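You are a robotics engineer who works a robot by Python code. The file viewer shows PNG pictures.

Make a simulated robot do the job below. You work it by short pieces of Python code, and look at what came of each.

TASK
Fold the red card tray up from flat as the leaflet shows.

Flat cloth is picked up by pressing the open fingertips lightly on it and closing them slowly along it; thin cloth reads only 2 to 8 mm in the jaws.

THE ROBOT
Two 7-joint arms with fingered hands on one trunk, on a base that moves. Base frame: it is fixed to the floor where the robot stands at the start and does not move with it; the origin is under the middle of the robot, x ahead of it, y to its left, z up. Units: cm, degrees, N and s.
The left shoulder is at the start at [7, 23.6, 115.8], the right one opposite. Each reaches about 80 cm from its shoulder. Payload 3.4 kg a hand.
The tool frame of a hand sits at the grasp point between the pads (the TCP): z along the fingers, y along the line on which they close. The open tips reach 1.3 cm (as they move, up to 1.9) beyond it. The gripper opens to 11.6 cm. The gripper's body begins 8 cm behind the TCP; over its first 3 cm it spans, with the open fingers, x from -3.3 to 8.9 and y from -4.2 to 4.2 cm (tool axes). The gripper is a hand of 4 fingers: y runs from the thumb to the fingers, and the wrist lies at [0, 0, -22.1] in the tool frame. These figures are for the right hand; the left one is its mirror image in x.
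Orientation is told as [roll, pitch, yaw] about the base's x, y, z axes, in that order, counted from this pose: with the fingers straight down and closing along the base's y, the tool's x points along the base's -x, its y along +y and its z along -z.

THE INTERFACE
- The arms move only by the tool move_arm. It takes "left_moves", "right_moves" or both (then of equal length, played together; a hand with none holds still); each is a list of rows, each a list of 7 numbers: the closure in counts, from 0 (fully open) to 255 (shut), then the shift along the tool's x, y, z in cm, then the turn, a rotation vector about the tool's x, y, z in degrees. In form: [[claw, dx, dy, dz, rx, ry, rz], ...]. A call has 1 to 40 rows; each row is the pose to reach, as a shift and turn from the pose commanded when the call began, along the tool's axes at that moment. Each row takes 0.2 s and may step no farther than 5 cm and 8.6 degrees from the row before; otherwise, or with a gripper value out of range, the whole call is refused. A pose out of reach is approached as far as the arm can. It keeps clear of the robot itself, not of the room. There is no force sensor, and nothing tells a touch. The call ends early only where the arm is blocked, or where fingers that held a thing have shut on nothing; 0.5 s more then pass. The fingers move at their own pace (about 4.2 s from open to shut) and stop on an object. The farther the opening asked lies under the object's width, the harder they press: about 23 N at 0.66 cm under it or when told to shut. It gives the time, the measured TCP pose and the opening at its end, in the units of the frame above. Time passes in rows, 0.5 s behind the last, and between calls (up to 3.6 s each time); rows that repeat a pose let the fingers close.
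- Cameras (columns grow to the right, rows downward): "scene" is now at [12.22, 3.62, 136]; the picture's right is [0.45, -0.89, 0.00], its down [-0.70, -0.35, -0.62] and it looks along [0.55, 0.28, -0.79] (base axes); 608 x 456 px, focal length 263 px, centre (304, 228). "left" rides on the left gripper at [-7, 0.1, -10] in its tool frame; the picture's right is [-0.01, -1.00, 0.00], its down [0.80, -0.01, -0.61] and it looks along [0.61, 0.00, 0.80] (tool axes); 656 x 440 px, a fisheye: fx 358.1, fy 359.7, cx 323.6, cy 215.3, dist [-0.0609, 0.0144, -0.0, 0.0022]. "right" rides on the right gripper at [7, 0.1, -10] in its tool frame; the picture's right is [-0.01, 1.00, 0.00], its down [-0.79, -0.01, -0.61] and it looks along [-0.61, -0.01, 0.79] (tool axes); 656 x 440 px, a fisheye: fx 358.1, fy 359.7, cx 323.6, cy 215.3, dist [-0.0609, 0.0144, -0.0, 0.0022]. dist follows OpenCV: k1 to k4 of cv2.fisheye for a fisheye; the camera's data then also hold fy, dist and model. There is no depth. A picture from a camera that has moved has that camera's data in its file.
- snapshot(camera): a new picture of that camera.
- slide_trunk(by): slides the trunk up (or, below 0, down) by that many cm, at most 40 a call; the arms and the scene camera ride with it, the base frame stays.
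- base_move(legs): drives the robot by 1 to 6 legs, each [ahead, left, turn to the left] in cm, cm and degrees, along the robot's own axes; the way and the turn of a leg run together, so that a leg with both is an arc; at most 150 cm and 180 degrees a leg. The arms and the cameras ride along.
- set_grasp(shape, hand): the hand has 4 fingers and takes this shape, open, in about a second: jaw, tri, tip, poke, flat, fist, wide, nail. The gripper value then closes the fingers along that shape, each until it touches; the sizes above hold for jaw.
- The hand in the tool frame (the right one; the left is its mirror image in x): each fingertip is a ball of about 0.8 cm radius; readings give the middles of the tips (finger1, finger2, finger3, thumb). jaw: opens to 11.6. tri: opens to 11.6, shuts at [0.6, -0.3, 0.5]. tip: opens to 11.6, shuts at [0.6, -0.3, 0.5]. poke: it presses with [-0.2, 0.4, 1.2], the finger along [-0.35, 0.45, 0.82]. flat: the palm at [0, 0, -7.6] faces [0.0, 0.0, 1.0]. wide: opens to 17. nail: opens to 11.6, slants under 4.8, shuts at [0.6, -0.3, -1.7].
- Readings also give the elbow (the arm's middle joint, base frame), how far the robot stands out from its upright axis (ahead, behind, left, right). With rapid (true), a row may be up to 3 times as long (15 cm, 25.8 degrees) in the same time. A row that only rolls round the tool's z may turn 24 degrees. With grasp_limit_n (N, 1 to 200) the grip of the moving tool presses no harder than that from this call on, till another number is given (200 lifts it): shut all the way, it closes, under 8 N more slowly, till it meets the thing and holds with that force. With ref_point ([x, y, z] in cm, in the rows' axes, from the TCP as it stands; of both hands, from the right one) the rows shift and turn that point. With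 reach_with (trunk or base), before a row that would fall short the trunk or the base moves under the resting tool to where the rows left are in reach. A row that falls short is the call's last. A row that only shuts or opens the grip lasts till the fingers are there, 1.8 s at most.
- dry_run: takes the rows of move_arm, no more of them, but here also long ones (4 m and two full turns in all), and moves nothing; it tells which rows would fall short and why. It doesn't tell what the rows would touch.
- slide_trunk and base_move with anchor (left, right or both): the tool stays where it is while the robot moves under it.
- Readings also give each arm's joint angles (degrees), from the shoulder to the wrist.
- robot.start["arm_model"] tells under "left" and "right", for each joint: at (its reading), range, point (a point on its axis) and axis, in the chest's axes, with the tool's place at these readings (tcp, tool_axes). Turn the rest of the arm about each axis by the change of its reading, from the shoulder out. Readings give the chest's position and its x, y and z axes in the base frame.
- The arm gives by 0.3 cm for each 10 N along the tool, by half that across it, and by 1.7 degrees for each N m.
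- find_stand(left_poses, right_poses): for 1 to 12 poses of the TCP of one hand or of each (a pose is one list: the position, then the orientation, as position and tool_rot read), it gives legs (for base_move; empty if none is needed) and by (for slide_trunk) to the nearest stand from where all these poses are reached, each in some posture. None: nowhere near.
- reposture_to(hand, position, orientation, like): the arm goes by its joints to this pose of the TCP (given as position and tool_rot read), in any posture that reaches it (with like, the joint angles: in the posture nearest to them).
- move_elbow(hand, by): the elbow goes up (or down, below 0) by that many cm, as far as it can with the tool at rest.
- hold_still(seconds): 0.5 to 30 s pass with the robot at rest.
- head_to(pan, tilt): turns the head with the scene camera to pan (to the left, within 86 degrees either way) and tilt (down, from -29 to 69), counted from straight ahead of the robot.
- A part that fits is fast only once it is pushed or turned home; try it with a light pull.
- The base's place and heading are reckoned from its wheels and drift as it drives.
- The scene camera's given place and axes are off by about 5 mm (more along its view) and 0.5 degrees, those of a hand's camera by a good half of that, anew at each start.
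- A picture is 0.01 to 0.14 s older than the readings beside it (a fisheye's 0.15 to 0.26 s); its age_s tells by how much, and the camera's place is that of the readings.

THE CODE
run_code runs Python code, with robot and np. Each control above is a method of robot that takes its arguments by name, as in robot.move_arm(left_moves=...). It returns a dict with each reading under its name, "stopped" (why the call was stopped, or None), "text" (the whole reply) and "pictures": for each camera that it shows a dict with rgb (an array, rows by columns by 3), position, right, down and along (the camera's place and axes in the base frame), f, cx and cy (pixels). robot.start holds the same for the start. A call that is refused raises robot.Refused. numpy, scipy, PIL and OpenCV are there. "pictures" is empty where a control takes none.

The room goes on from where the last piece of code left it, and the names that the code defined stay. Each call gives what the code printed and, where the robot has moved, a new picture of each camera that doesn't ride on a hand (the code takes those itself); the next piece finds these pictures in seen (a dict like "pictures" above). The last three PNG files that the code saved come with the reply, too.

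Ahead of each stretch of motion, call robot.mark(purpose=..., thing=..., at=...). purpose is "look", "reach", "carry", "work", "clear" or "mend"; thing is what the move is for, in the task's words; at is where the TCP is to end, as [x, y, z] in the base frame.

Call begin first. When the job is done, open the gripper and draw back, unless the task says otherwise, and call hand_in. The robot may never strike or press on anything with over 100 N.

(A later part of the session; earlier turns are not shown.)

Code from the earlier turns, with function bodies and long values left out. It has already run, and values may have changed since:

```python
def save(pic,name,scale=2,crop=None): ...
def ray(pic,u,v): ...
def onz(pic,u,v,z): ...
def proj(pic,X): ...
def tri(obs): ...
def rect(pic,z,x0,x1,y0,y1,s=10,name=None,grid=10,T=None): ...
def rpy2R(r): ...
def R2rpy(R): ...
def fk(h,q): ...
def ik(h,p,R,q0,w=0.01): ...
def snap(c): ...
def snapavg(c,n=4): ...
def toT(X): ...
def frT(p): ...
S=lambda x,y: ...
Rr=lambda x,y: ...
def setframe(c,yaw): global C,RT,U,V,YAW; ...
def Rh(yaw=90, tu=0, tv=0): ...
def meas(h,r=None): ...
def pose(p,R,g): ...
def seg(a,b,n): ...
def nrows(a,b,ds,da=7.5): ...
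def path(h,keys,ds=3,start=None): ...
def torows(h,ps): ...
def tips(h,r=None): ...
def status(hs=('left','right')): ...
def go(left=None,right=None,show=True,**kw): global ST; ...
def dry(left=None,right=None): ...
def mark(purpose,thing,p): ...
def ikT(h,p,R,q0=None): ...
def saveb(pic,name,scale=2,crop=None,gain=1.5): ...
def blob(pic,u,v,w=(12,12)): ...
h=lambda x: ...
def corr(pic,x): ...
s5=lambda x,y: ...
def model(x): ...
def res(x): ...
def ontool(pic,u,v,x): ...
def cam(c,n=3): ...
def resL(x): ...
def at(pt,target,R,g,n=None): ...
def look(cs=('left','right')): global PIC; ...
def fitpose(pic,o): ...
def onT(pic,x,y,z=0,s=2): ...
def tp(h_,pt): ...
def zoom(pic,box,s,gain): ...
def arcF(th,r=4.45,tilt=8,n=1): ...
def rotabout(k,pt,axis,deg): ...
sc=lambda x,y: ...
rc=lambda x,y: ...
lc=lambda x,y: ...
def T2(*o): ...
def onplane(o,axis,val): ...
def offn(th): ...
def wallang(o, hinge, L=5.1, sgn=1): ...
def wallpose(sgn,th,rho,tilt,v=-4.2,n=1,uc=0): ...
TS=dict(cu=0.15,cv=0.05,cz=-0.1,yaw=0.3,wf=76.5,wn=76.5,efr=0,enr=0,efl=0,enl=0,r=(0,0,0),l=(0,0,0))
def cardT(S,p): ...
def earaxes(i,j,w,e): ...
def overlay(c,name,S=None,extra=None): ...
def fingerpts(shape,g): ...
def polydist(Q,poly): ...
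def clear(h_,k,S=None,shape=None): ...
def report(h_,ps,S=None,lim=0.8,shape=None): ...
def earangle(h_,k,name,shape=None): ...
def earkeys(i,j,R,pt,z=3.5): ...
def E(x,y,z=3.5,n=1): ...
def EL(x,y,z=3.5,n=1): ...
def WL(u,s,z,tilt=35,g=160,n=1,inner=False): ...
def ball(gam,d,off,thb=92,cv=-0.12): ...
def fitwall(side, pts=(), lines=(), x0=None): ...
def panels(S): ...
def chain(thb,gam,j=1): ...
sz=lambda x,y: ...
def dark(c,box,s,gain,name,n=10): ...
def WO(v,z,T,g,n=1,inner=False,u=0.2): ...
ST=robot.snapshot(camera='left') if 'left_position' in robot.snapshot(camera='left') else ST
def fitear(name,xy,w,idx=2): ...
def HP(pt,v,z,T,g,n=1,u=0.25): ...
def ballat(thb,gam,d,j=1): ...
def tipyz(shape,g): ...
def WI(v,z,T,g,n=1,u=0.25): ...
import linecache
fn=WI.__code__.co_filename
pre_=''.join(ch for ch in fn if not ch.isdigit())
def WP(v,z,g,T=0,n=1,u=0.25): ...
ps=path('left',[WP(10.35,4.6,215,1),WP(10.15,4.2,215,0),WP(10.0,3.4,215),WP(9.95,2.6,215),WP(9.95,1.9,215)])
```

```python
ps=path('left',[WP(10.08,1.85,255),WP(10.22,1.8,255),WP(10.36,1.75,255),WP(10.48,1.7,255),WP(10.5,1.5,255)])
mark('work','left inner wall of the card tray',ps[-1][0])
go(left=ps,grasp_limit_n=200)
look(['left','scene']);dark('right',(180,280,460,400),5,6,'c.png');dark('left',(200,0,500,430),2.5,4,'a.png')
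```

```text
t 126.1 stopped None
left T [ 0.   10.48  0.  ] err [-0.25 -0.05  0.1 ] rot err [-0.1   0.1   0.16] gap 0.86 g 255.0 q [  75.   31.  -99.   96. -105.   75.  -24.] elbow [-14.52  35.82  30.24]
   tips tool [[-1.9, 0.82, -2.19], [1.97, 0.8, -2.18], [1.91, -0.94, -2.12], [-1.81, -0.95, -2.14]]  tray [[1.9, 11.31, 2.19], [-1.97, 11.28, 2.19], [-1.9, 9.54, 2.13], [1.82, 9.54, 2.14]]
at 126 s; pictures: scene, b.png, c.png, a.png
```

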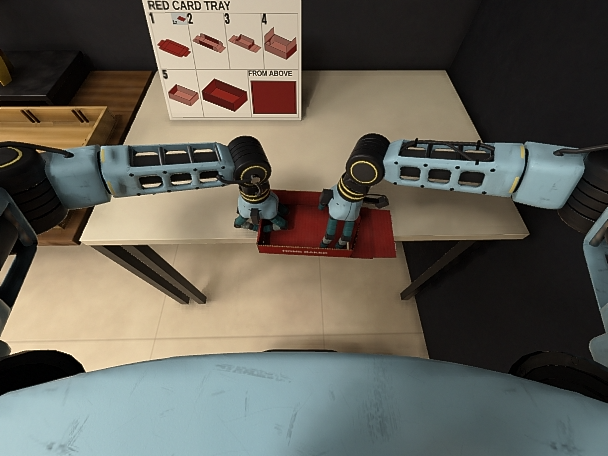

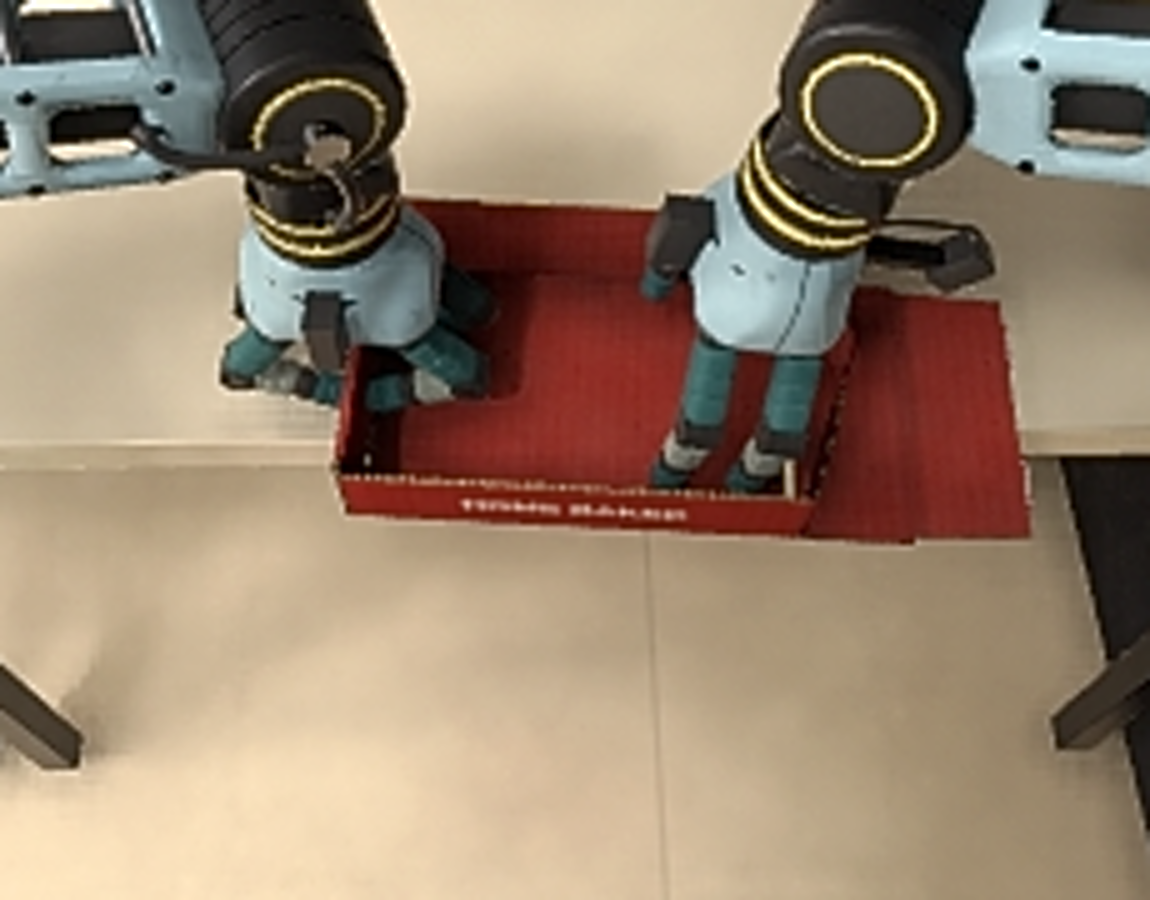

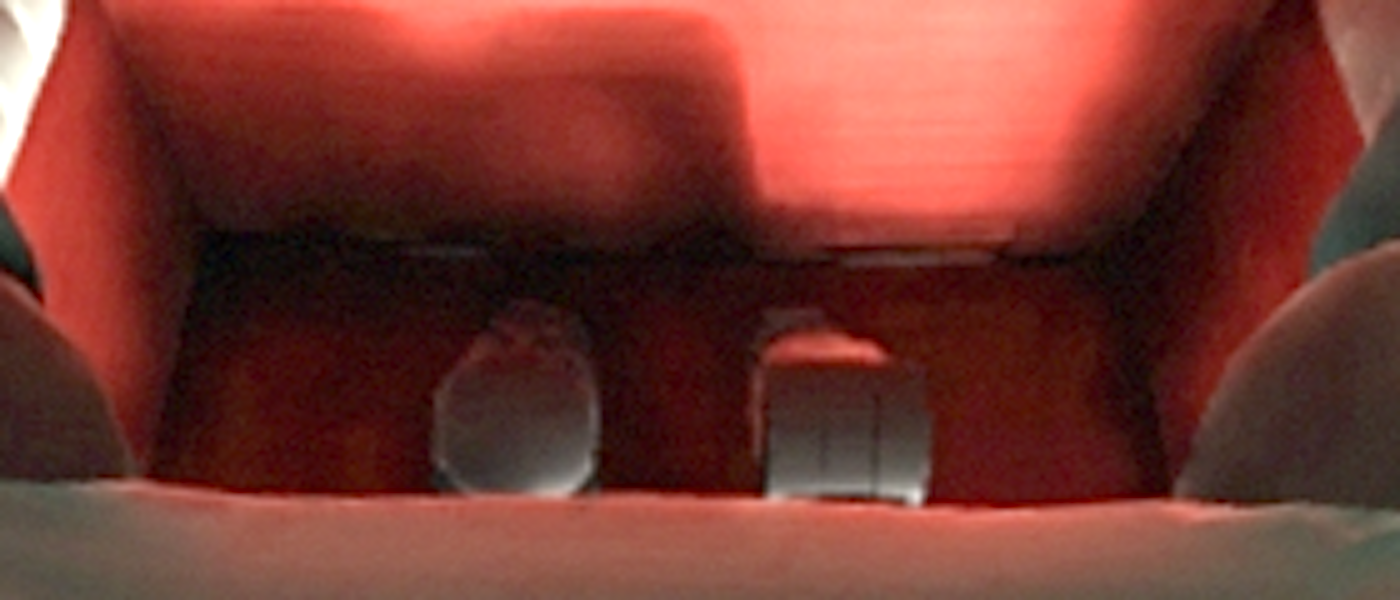

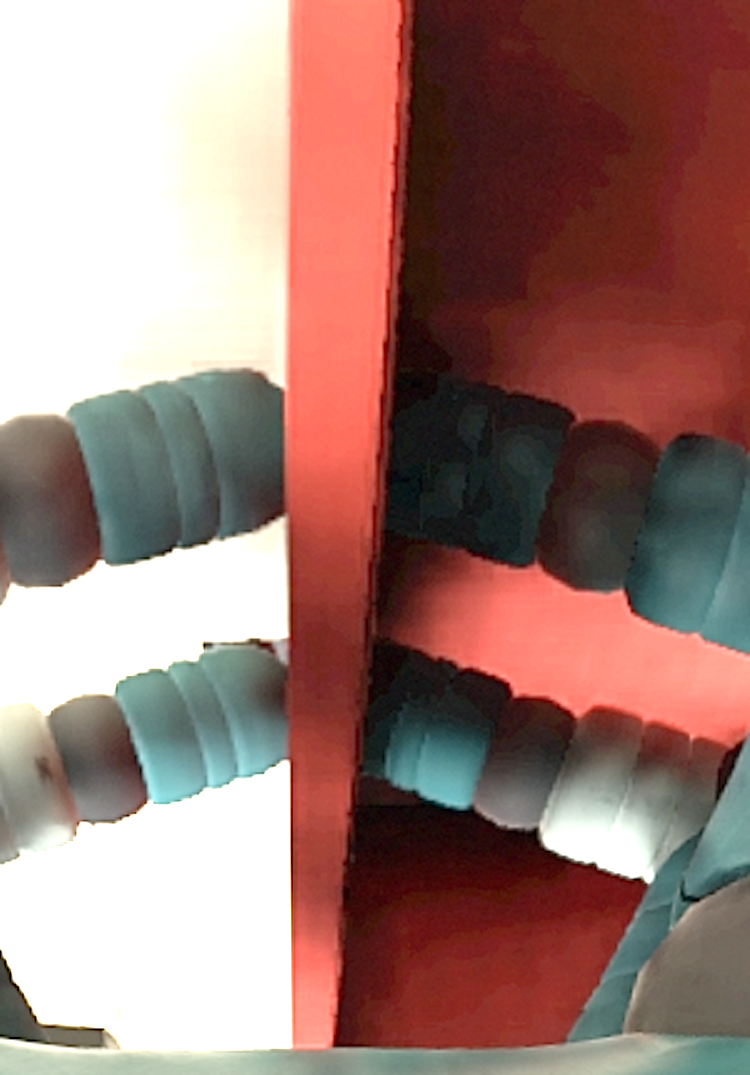

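```python
def WQ(v,z,T,g=255,n=1,u=0.25): return at([0,-0.94,-2.13],[u,v+0.03,z+0.1],Rh(0,-T),g,n)
ps=path('left',[WQ(9.55,1.7,4),WQ(9.55,1.45,8),WQ(9.55,1.15,10)])
for k_ in ps: print(toT(k_[0]))
mark('work','left inner wall of the card tray',ps[-1][0])
go(left=ps)
look(['left','scene']);dark('right',(180,280,460,400),5,6,'c.png');dark('left',(200,0,500,430),2.5,4,'a.png')
```

```text
[ 0.25 10.37 -0.39]
[ 0.25 10.21 -0.69]
[ 0.25 10.14 -1.01]
t 127.3 stopped None
left T [ 0.11 10.14 -0.33] err [-0.14  0.    0.68] rot err [ 0.3  -0.4   0.36] gap 1.0 g 255.0 q [  72.   36.  -96.   98. -103.   67.  -30.] elbow [-16.48  38.14  29.89]
   tips tool [[-1.86, 0.67, -2.4], [1.9, 0.58, -2.38], [1.88, -0.9, -2.29], [-1.81, -0.95, -2.14]]  tray [[1.94, 11.21, 1.94], [-1.82, 11.1, 1.91], [-1.79, 9.62, 2.07], [1.9, 9.57, 1.96]]
at 127 s; pictures: scene, b.png, c.png, a.png
```

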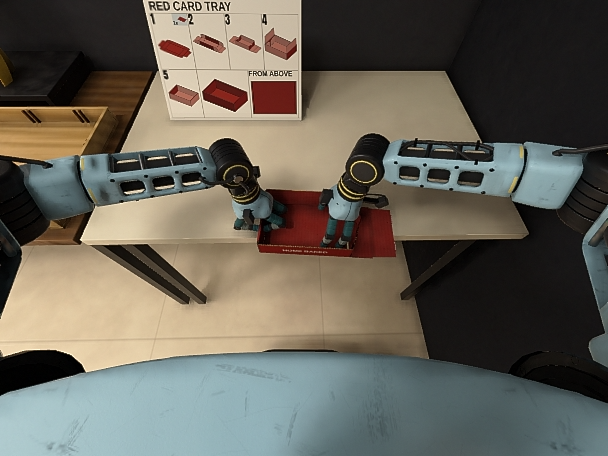

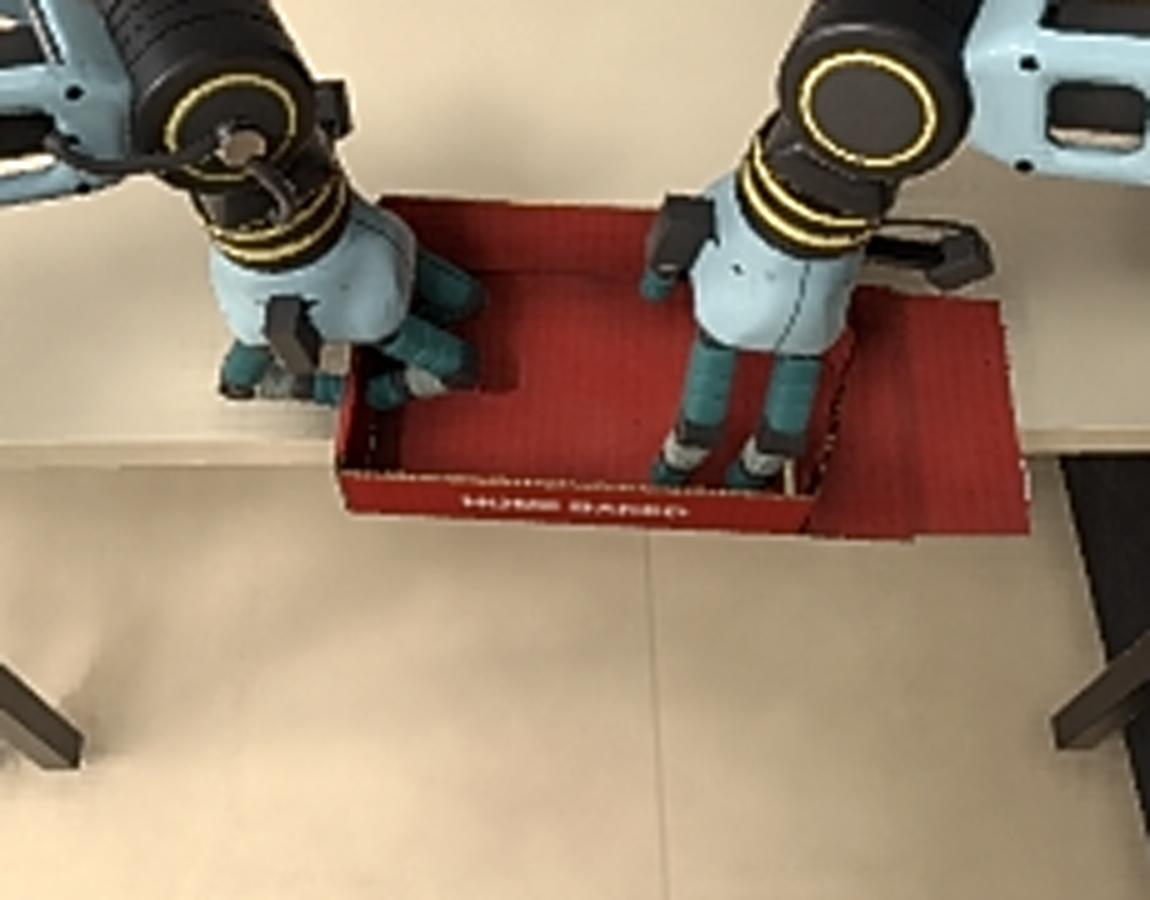

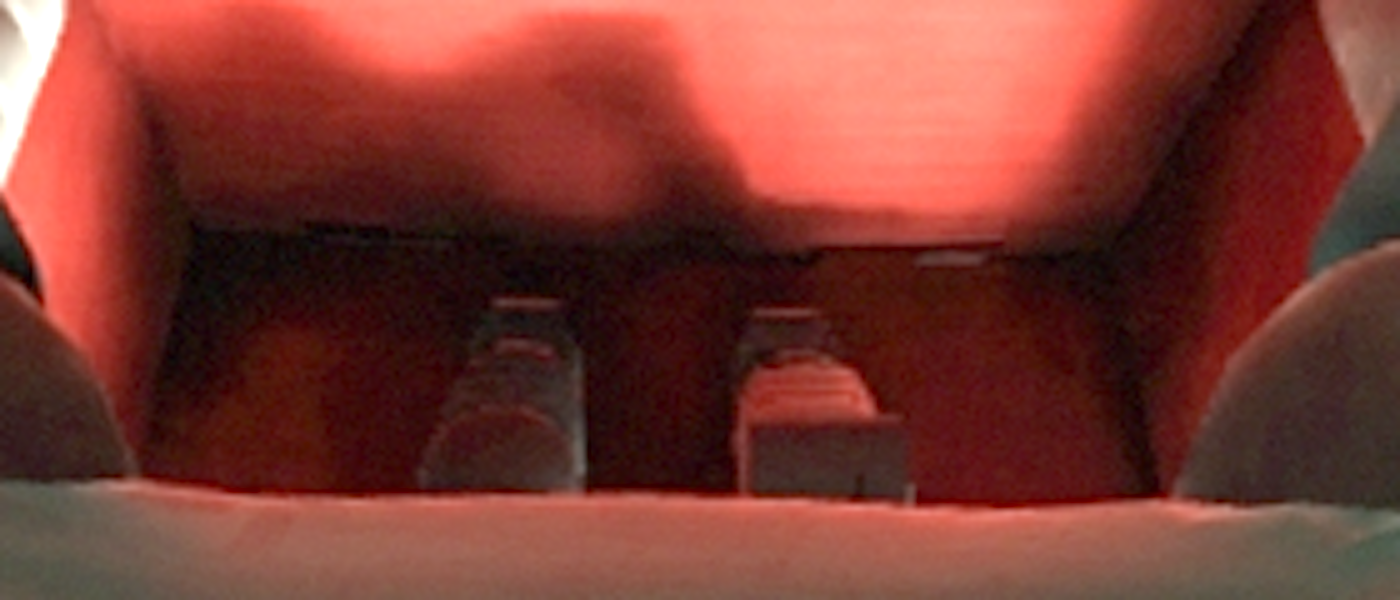

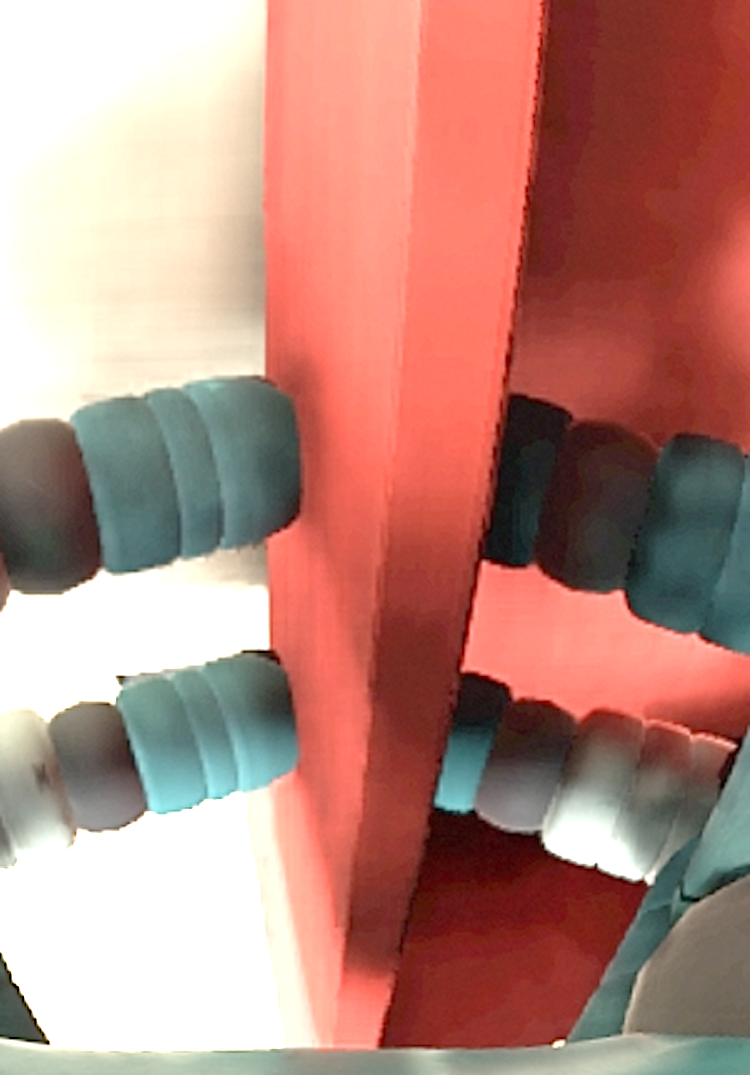

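```python
dark('right',(320,310,420,350),13,7,'a.png',40);dark('right',(210,308,310,348),13,14,'b.png',40);dark('scene',(245,205,290,258),20,3,'c.png',30)
```

```text
at 127 s; pictures: a.png, b.png, c.png
```

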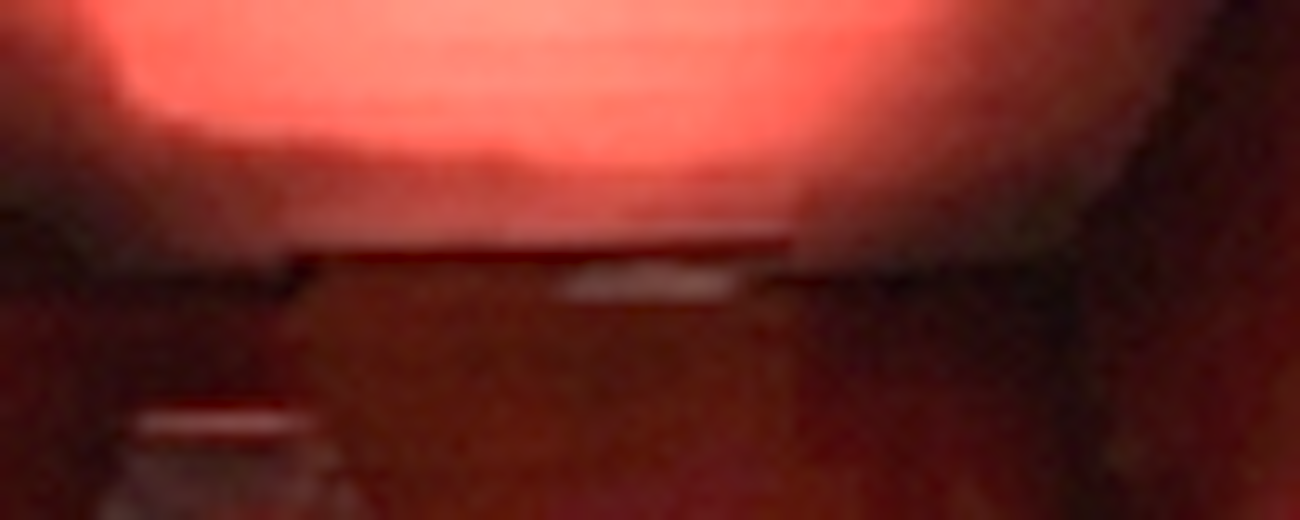

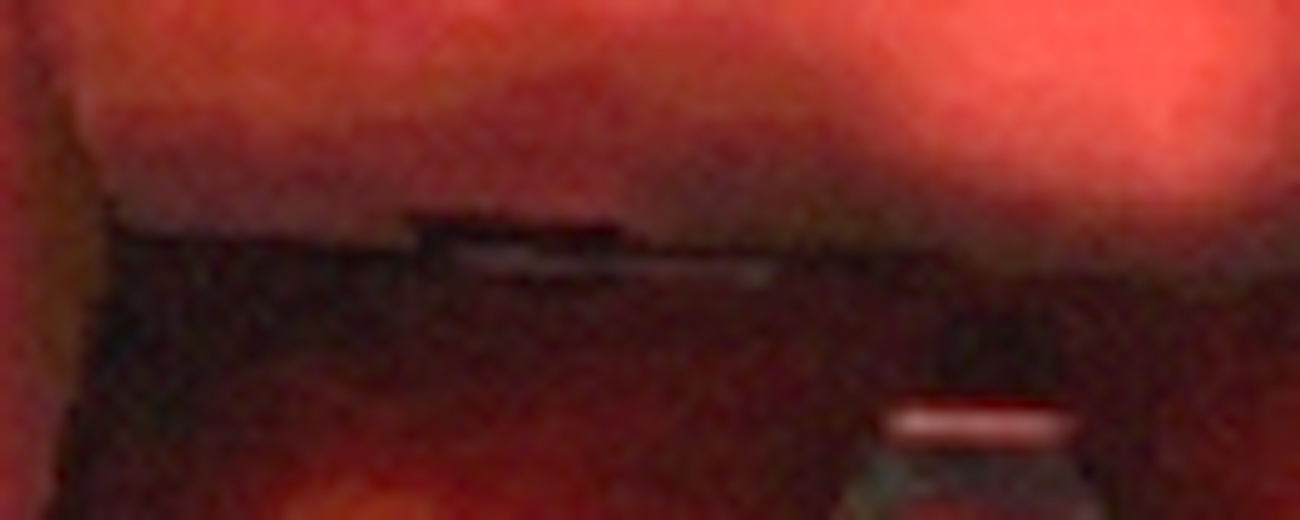

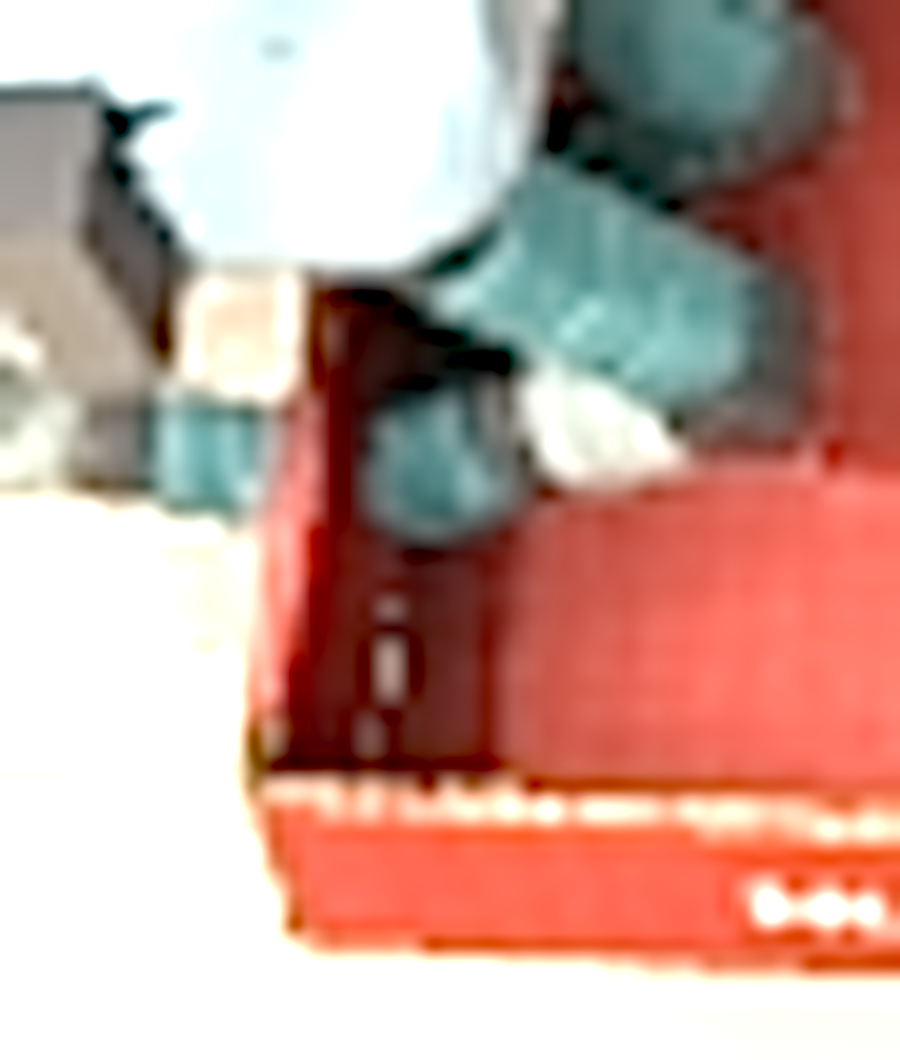

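```python
print(ST['text'])
def ray2(pic,x,y):
    p=toT(pic['position']);r=RT.T@ray(pic,x/2.5+200-0.3,y/2.5-0.3);return p,r
for nm_,xy_ in (('base',(265,200)),('A',(410,200)),('B',(526,200)),('A2',(372,700)),('B2',(457,700))):
    p_,r_=ray2(PIC['left'],*xy_);print(nm_,[ (p_+r_*(z_-p_[2])/r_[2]).round(2) for z_ in ((-0.15,) if nm_=='base' else (4.9,5.1,5.3,5.5))])
for nm_,(x_,y_) in (('slot near',(540,226)),('slot dark',(540,250)),('tab bottom',(540,264)),('tab base',(640,303)),('floor end',(900,265)),('floor end',(200,272))):
    o_=(PIC['right'],320+x_/13-0.46,310+y_/13-0.46);print(nm_,onplane(o_,2,-0.1),onplane(o_,1,10.1))
```

```text
clock: 127.3
left_position: [44.73, 27.59, 78.0]
left_tool_rot: [-9.7, -0.4, 10.2]
left_finger_gap: 1.0
left_shape: nail
left_fingertips: [[-1.86, 0.67, -2.4], [1.9, 0.58, -2.38], [1.88, -0.9, -2.29], [-1.81, -0.95, -2.14]]
left_joint angles: [71.9, 36.5, -96.1, 97.8, -102.7, 67.0, -29.6]
left_elbow: [23.6, 52.35, 108.22]
right_position: [47.76, 11.97, 79.85]
right_tool_rot: [0.0, -11.8, 103.5]
right_finger_gap: 8.72
right_shape: nail
right_fingertips: [[1.97, 5.14, 0.51], [-1.86, 5.29, 0.45], [-1.92, -5.33, 0.52], [1.78, -5.16, 0.38]]
right_joint angles: [79.1, 35.5, -102.2, 99.9, 83.0, -62.7, -115.7]
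right_elbow: [41.15, -20.54, 110.96]
left joints allow a turn about the tool's z of: [140.0, -210.0]
trunk travel left (down, up): [-66.5, 27.5]
robot x, y, heading: [3.34, 9.21, 12.8]
stands out: [54.1, 26.3, 44.2, 44.0]
chest position: [3.12, 9.28, 115.71]
chest axes: [[0.9759, 0.2182, 0.0008], [-0.2182, 0.9759, -0.0002], [-0.0009, 0.0, 1.0]]
head pan, tilt: [0.1, 59.9]
base [array([ 3.83, 10.72, -0.15])]
A [array([ 5.21, 10.65,  4.9 ]), array([ 5.26, 10.71,  5.1 ]), array([ 5.32, 10.76,  5.3 ]), array([ 5.37, 10.82,  5.5 ])]
B [array([ 5.22, 10.03,  4.9 ]), array([ 5.27, 10.12,  5.1 ]), array([ 5.33, 10.21,  5.3 ]), array([ 5.38, 10.3 ,  5.5 ])]
A2 [array([ 1.77, 10.65,  4.9 ]), array([ 1.99, 10.71,  5.1 ]), array([ 2.22, 10.77,  5.3 ]), array([ 2.44, 10.83,  5.5 ])]
B2 [array([ 1.64, 10.01,  4.9 ]), array([ 1.87, 10.1 ,  5.1 ]), array([ 2.1 , 10.19,  5.3 ]), array([ 2.33, 10.28,  5.5 ])]
slot near [-3.36  9.93 -0.1 ] [-3.39 10.1  -0.17]
slot dark [-3.42 10.3  -0.1 ] [-3.39 10.1  -0.02]
tab bottom [-3.45 10.52 -0.1 ] [-3.38 10.1   0.07]
tab base [-4.16 11.17 -0.1 ] [-3.95 10.1   0.33]
floor end [-5.64 10.63 -0.1 ] [-5.51 10.1   0.12]
floor end [-1.47 10.66 -0.1 ] [-1.42 10.1   0.13]
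at 127 s; pictures: none, as the robot has not moved
```

```python
def handpts(h_,k,shape='nail'):
    F=fingerpts(shape,k[2])[:,:5].tolist()
    for x in (-2.3,0,2.3):
        for y in (-3.2,-1.6,0,1.6,3.2):
            for z in (-8.6,-10.3,-12): F.append((x,y,z,1.05,5))
    for z in (-9.3,-10.5,-11.7): F.append((-4.6,0,z,1.1,6))
    for z in (-15,-17,-19): F.append((0,0,z,3.3,7))
    F.append((0,0,-22.1,5,8));F.append((7.3,0,-10.3,2.0,4));F.append((4.5,0,-11.5,1.2,4))
    F=np.array(F);sx=1 if h_=='right' else -1
    return toT(k[0]+(F[:,:3]*[sx,1,1])@k[1].T),F[:,3],F[:,4]
def handgap(kl_,kr_):
    a,ra,ia=handpts('left',kl_);b,rb,ib=handpts('right',kr_)
    d=np.linalg.norm(a[:,None]-b[None],axis=2)-ra[:,None]-rb[None];i,j=np.unravel_index(d.argmin(),d.shape)
    return round(float(d.min()),2),int(ia[i]),int(ib[j])
TS['l']=(90,60,120);TS['efl']=TS['enl']=90
KL=WQ(9.55,1.8,10)
def RP(v,z,tu,g=60,n=None,u=0.1): return at([-1.9,0,0.5],[u,v,z],Rh(90,tu),g,n)
print(Rh(90,35)@np.array([-1.9,0,0]))
for tu in (30,35,40,45,50):
    k_=RP(10.2,5.8,tu);print(tu,toT(k_[0]),handgap(KL,k_),ikT('right',toT(k_[0]),Rh(90,tu)));report('right',[k_],lim=1.5)
```

```text
[0.   1.56 1.09]
30 [0.1  8.3  5.28] (0.41, 5, 2) (array([  74.84,   22.61,  -94.98,   92.79,   85.08,  -51.46, -109.27]), np.float64(0.004645918310376395), array([[-36.44, -17.48,  37.4 ],
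       [-36.12, -24.16,  37.39],
       [-28.66, -26.95,  35.43],
       [-10.38, -30.79,  30.33],
       [ -5.24, -22.41,  27.97],
       [  0.09,  -2.78,  24.45],
       [  0.09,  -0.02,  19.69]]))
0 [0.1  8.3  5.28] 60 {'wf': (0.98, 3), 'efl': (0.25, 2), 'wn': (1.18, 0), 'enl': (0.25, 1), 'ol': (-0.0, 1), 'rl': (-0.45, 1), 'il': (-0.45, 1)}
35 [0.1  8.36 5.12] (0.67, 5, 2) (array([  72.34,   25.33,  -94.02,   93.9 ,   86.17,  -46.77, -112.69]), np.float64(0.004741500261493522), array([[-36.44, -17.48,  37.4 ],
       [-36.12, -24.16,  37.39],
       [-28.88, -27.32,  35.16],
       [-11.03, -32.06,  29.39],
       [ -5.71, -23.83,  26.87],
       [  0.09,  -4.35,  23.25],
       [  0.09,  -1.19,  18.75]]))
0 [0.1  8.36 5.12] 60 {'wf': (0.94, 3), 'efl': (0.25, 2), 'wn': (1.14, 0), 'enl': (0.25, 1), 'ol': (-0.0, 2), 'rl': (-0.45, 2), 'il': (-0.45, 2)}
40 [0.1  8.42 4.96] (0.92, 5, 2) (array([  69.5 ,   27.68,  -92.83,   94.47,   88.16,  -42.27, -117.16]), np.float64(0.007079320961947362), array([[-36.44, -17.48,  37.4 ],
       [-36.12, -24.16,  37.39],
       [-29.13, -27.64,  34.87],
       [-11.75, -33.15,  28.37],
       [ -6.25, -25.09,  25.68],
       [  0.09,  -5.81,  21.92],
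       [  0.09,  -2.27,  17.71]]))
0 [0.1  8.42 4.96] 60 {'wf': (0.89, 3), 'efl': (0.25, 2), 'wn': (1.09, 0), 'enl': (0.25, 1), 'ol': (-0.0, 1), 'rl': (-0.45, 1), 'il': (-0.45, 1)}
45 [0.1  8.5  4.81] (0.99, 5, 2) (array([  66.16,   29.63,  -91.14,   94.49,   91.2 ,  -38.26, -122.94]), np.float64(0.01189412491022113), array([[-36.44, -17.48,  37.4 ],
       [-36.12, -24.16,  37.39],
       [-29.4 , -27.89,  34.53],
       [-12.57, -34.05,  27.21],
       [ -6.87, -26.2 ,  24.35],
       [  0.09,  -7.15,  20.46],
       [  0.09,  -3.26,  16.58]]))
0 [0.1  8.5  4.81] 60 {'wf': (0.84, 3), 'efl': (0.25, 2), 'wn': (1.04, 0), 'enl': (0.25, 1), 'ol': (-0.0, 1), 'rl': (-0.45, 1), 'il': (-0.45, 1)}
50 [0.1  8.6  4.67] (1.08, 5, 2) (array([  61.97,   31.11,  -88.46,   93.96,   95.25,  -35.18, -130.21]), np.float64(0.019248837439215204), array([[-36.44, -17.48,  37.4 ],
       [-36.12, -24.16,  37.39],
       [-29.71, -28.09,  34.11],
       [-13.54, -34.74,  25.81],
       [ -7.6 , -27.12,  22.8 ],
       [  0.08,  -8.36,  18.9 ],
       [  0.08,  -4.15,  15.37]]))
0 [0.1  8.6  4.67] 60 {'wf': (0.78, 3), 'efl': (0.25, 2), 'wn': (0.98, 0), 'enl': (0.25, 1), 'ol': (-0.0, 1), 'rl': (-0.45, 1), 'il': (-0.45, 1)}
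at 127 s; pictures: none, as the robot has not moved
```

```python
pr=path('right',[pose([0.35,-5.5,2.0],Rh(93,14),60)+[1],pose([0.3,-4.2,3.3],Rh(92.5,19),60)+[1],pose([0.25,-1.8,4.6],Rh(92,26),60)+[1],pose([0.2,1.3,5.6],Rh(91,33),60)+[1],pose([0.15,4.3,6.2],Rh(90,38),60)+[1],pose([0.1,6.7,6.4],Rh(90,40),60)+[1],pose([0.1,8.0,6.3],Rh(90,40),60)+[1],RP(10.25,6.8,40,n=1)])
pl=path('left',[WQ(9.55,1.5,10),WQ(9.55,1.75,10)])
report('right',pr,lim=0.6);print([handgap(KL,k_) for k_ in pr])
mark('reach','rim of the left end wall of the card tray',pr[-1][0])
go(left=pl,right=pr)
look(['left','scene','right'])
```

```text
0 [ 0.35 -5.5   2.  ] 60 {'floor': (0.21, 0), 'wf': (0.38, 3)}
1 [ 0.3 -4.2  3.3] 60 {'wf': (0.55, 3)}
2 [ 0.25 -1.8   4.6 ] 60 {}
3 [0.2 1.3 5.6] 60 {}
4 [0.15 4.3  6.2 ] 60 {}
5 [0.1 6.7 6.4] 60 {}
6 [0.1 8.  6.3] 60 {}
7 [0.1  8.47 5.96] 60 {'rl': (0.55, 1), 'il': (0.55, 1)}
[(8.12, 3, 2), (6.71, 3, 2), (4.56, 3, 2), (2.56, 3, 2), (1.57, 3, 2), (1.07, 5, 2), (0.8, 6, 1), (0.64, 6, 1)]
t 129.5 stopped None
left T [ 0.2   9.94 -0.13] err [-0.05 -0.2   0.28] rot err [-0.1  -0.2  -0.14] gap 0.98 g 255.0 q [  73.   37.  -97.   98. -102.   66.  -30.] elbow [-16.17  38.55  30.18]
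   tips tool [[-1.93, 0.76, -2.32], [1.95, 0.7, -2.28], [1.88, -0.9, -2.29], [-1.81, -0.95, -2.14]]  tray [[2.13, 11.09, 2.03], [-1.75, 11.03, 1.99], [-1.69, 9.46, 2.28], [2.0, 9.37, 2.15]]
right T [0.07 8.25 5.9 ] err [-0.03 -0.23 -0.06] rot err [ 0.    0.15 -0.11] gap 8.89 g 60.0 q [  71.   29.  -93.   97.   88.  -42. -115.] elbow [-11.16 -33.67  28.98]
   tips tool [[1.97, 5.14, 0.51], [-1.86, 5.29, 0.45], [-1.92, -5.33, 0.52], [1.78, -5.16, 0.39]]  tray [[-5.08, 7.07, 4.26], [-5.21, 9.97, 6.77], [5.41, 10.04, 6.73], [5.23, 7.12, 4.45]]
at 130 s; pictures: scene, a.png, b.png, c.png
```

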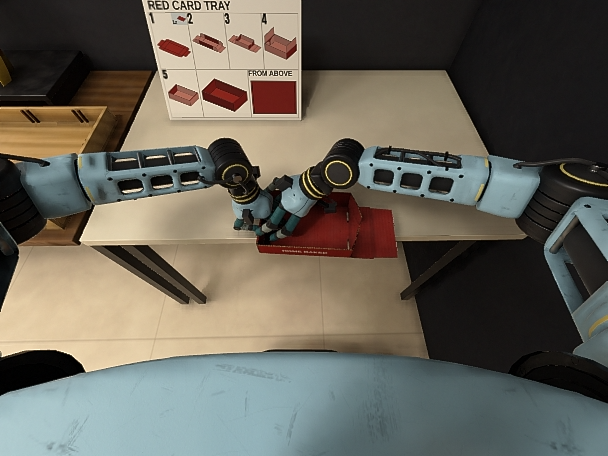

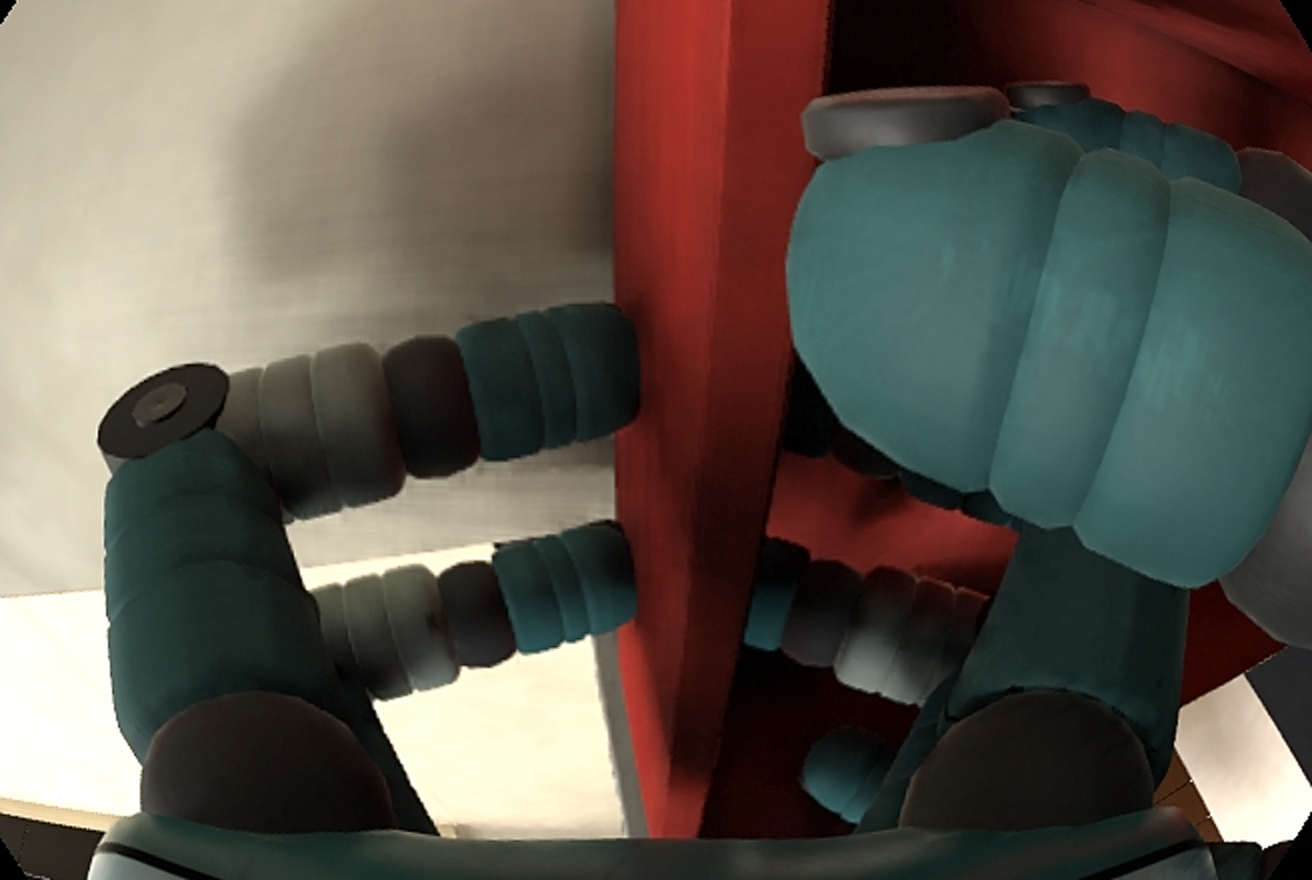

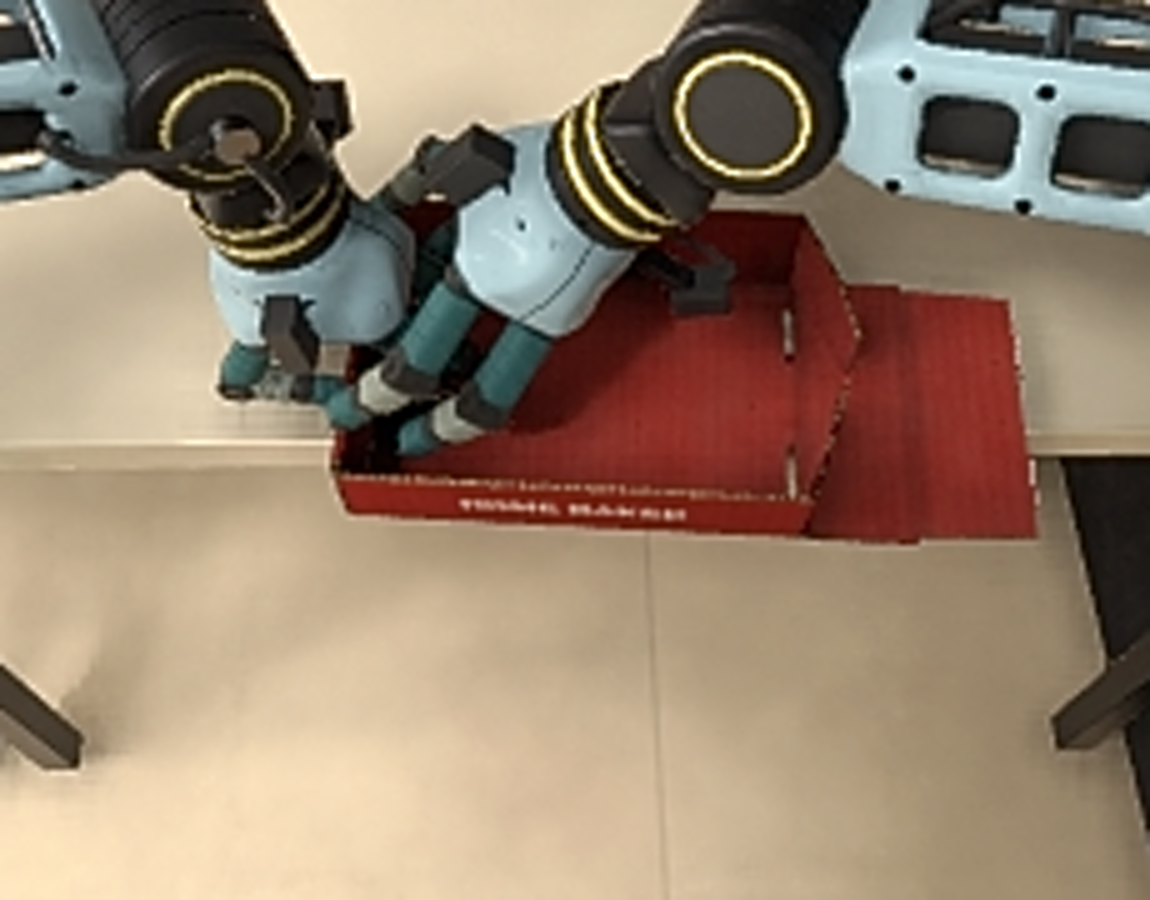

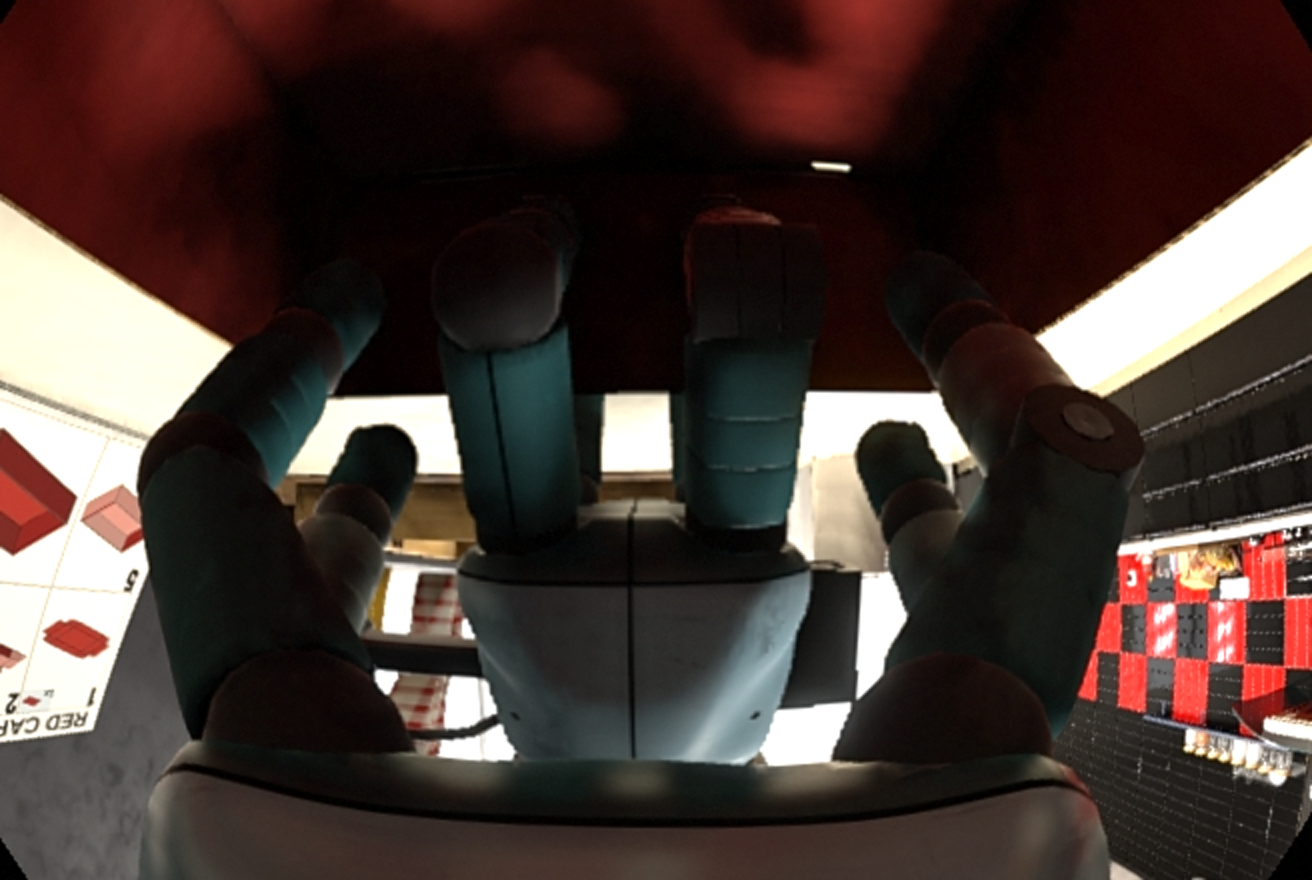

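```python
def vz(o): p=toT(o[0]['position']);r=RT.T@ray(*o);return p[1:],r[1:]
def cross2(o1,o2):
    (p,r),(q,s_)=vz(o1),vz(o2);t=np.linalg.solve(np.array([r,-s_]).T,q-p);return p+r*t[0]
print('B',cross2(lc(768,510),rc(640,392)))
print('A ray',[onplane(lc(712,300),2,z_) for z_ in (4.9,5.1)],'base',onplane(lc(613,200),2,-0.2))
print('slot',onplane(rc(830,162),2,-0.1),onplane(rc(830,171),2,-0.25),onplane(rc(830,171),1,10.0))
dark('right',(170,60,470,130),4.5,10,'a.png',30)
```

```text
B [10.19  5.37]
A ray [array([ 4.57, 10.6 ,  4.9 ]), array([ 4.68, 10.66,  5.1 ])] base [ 3.52 10.56 -0.2 ]
slot [-4.44  9.95 -0.1 ] [-4.59 10.57 -0.25] [-4.42 10.    0.13]
at 130 s; pictures: a.png
```

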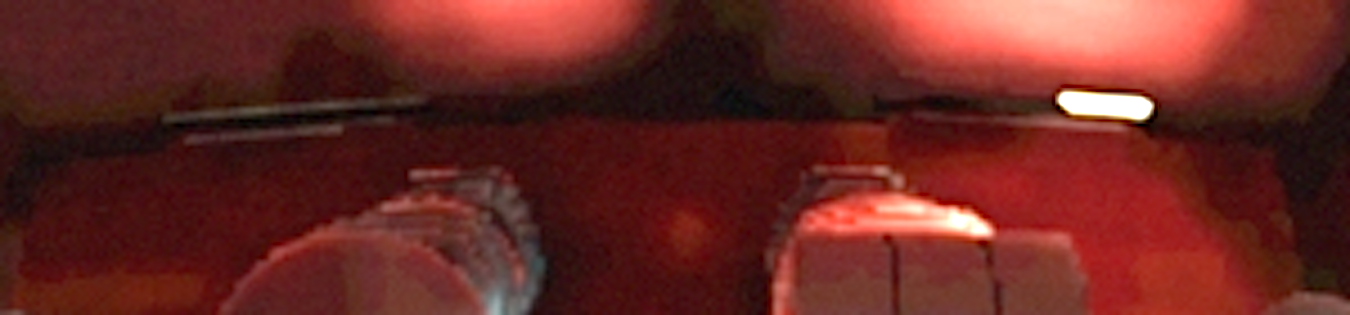

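```python
pr=path('right',[RP(10.38,6.3,40,n=1),RP(10.38,5.85,40,n=1),RP(10.38,5.45,40,n=1)])
pl=path('left',[WQ(9.55,1.75,10)])
mark('work','rim of the left end wall of the card tray',pr[-1][0])
go(left=pl,right=pr,grasp_limit_n=12)
look(['left','right']);dark('right',(170,60,470,150),4.5,10,'c.png',30)
print([l_ for l_ in ST['text'].split('\n') if not l_.startswith(('left','right','chest'))])
```

```text
t 130.7 stopped None
left T [ 0.2   9.9  -0.08] err [-0.05 -0.24  0.33] rot err [-0.3  -0.1  -0.04] gap 0.99 g 255.0 q [  73.   37.  -97.   98. -101.   66.  -30.] elbow [-16.17  38.55  30.18]
   tips tool [[-1.93, 0.76, -2.32], [1.94, 0.84, -2.25], [1.86, -1.07, -2.11], [-1.93, -1.17, -1.98]]  tray [[2.12, 11.06, 2.07], [-1.75, 11.13, 1.98], [-1.67, 9.22, 2.19], [2.12, 9.1, 2.08]]
right T [0.11 8.62 5.05] err [0.01 0.01 0.44] rot err [ 0.6   0.23 -0.34] gap 8.86 g 60.0 q [  70.   28.  -93.   96.   88.  -41. -116.] elbow [-11.15 -33.27  28.52]
   tips tool [[1.97, 5.14, 0.51], [-1.86, 5.29, 0.45], [-1.92, -5.33, 0.52], [1.78, -5.16, 0.39]]  tray [[-5.05, 7.48, 3.4], [-5.17, 10.35, 5.94], [5.45, 10.38, 5.89], [5.25, 7.49, 3.58]]
['clock: 130.7', 'trunk travel left (down, up): [-66.5, 27.5]', 'robot x, y, heading: [3.35, 9.21, 12.8]', 'stands out: [54.2, 26.3, 44.3, 40.2]', 'head pan, tilt: [0.1, 59.9]']
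at 131 s; pictures: scene, a.png, b.png, c.png
```

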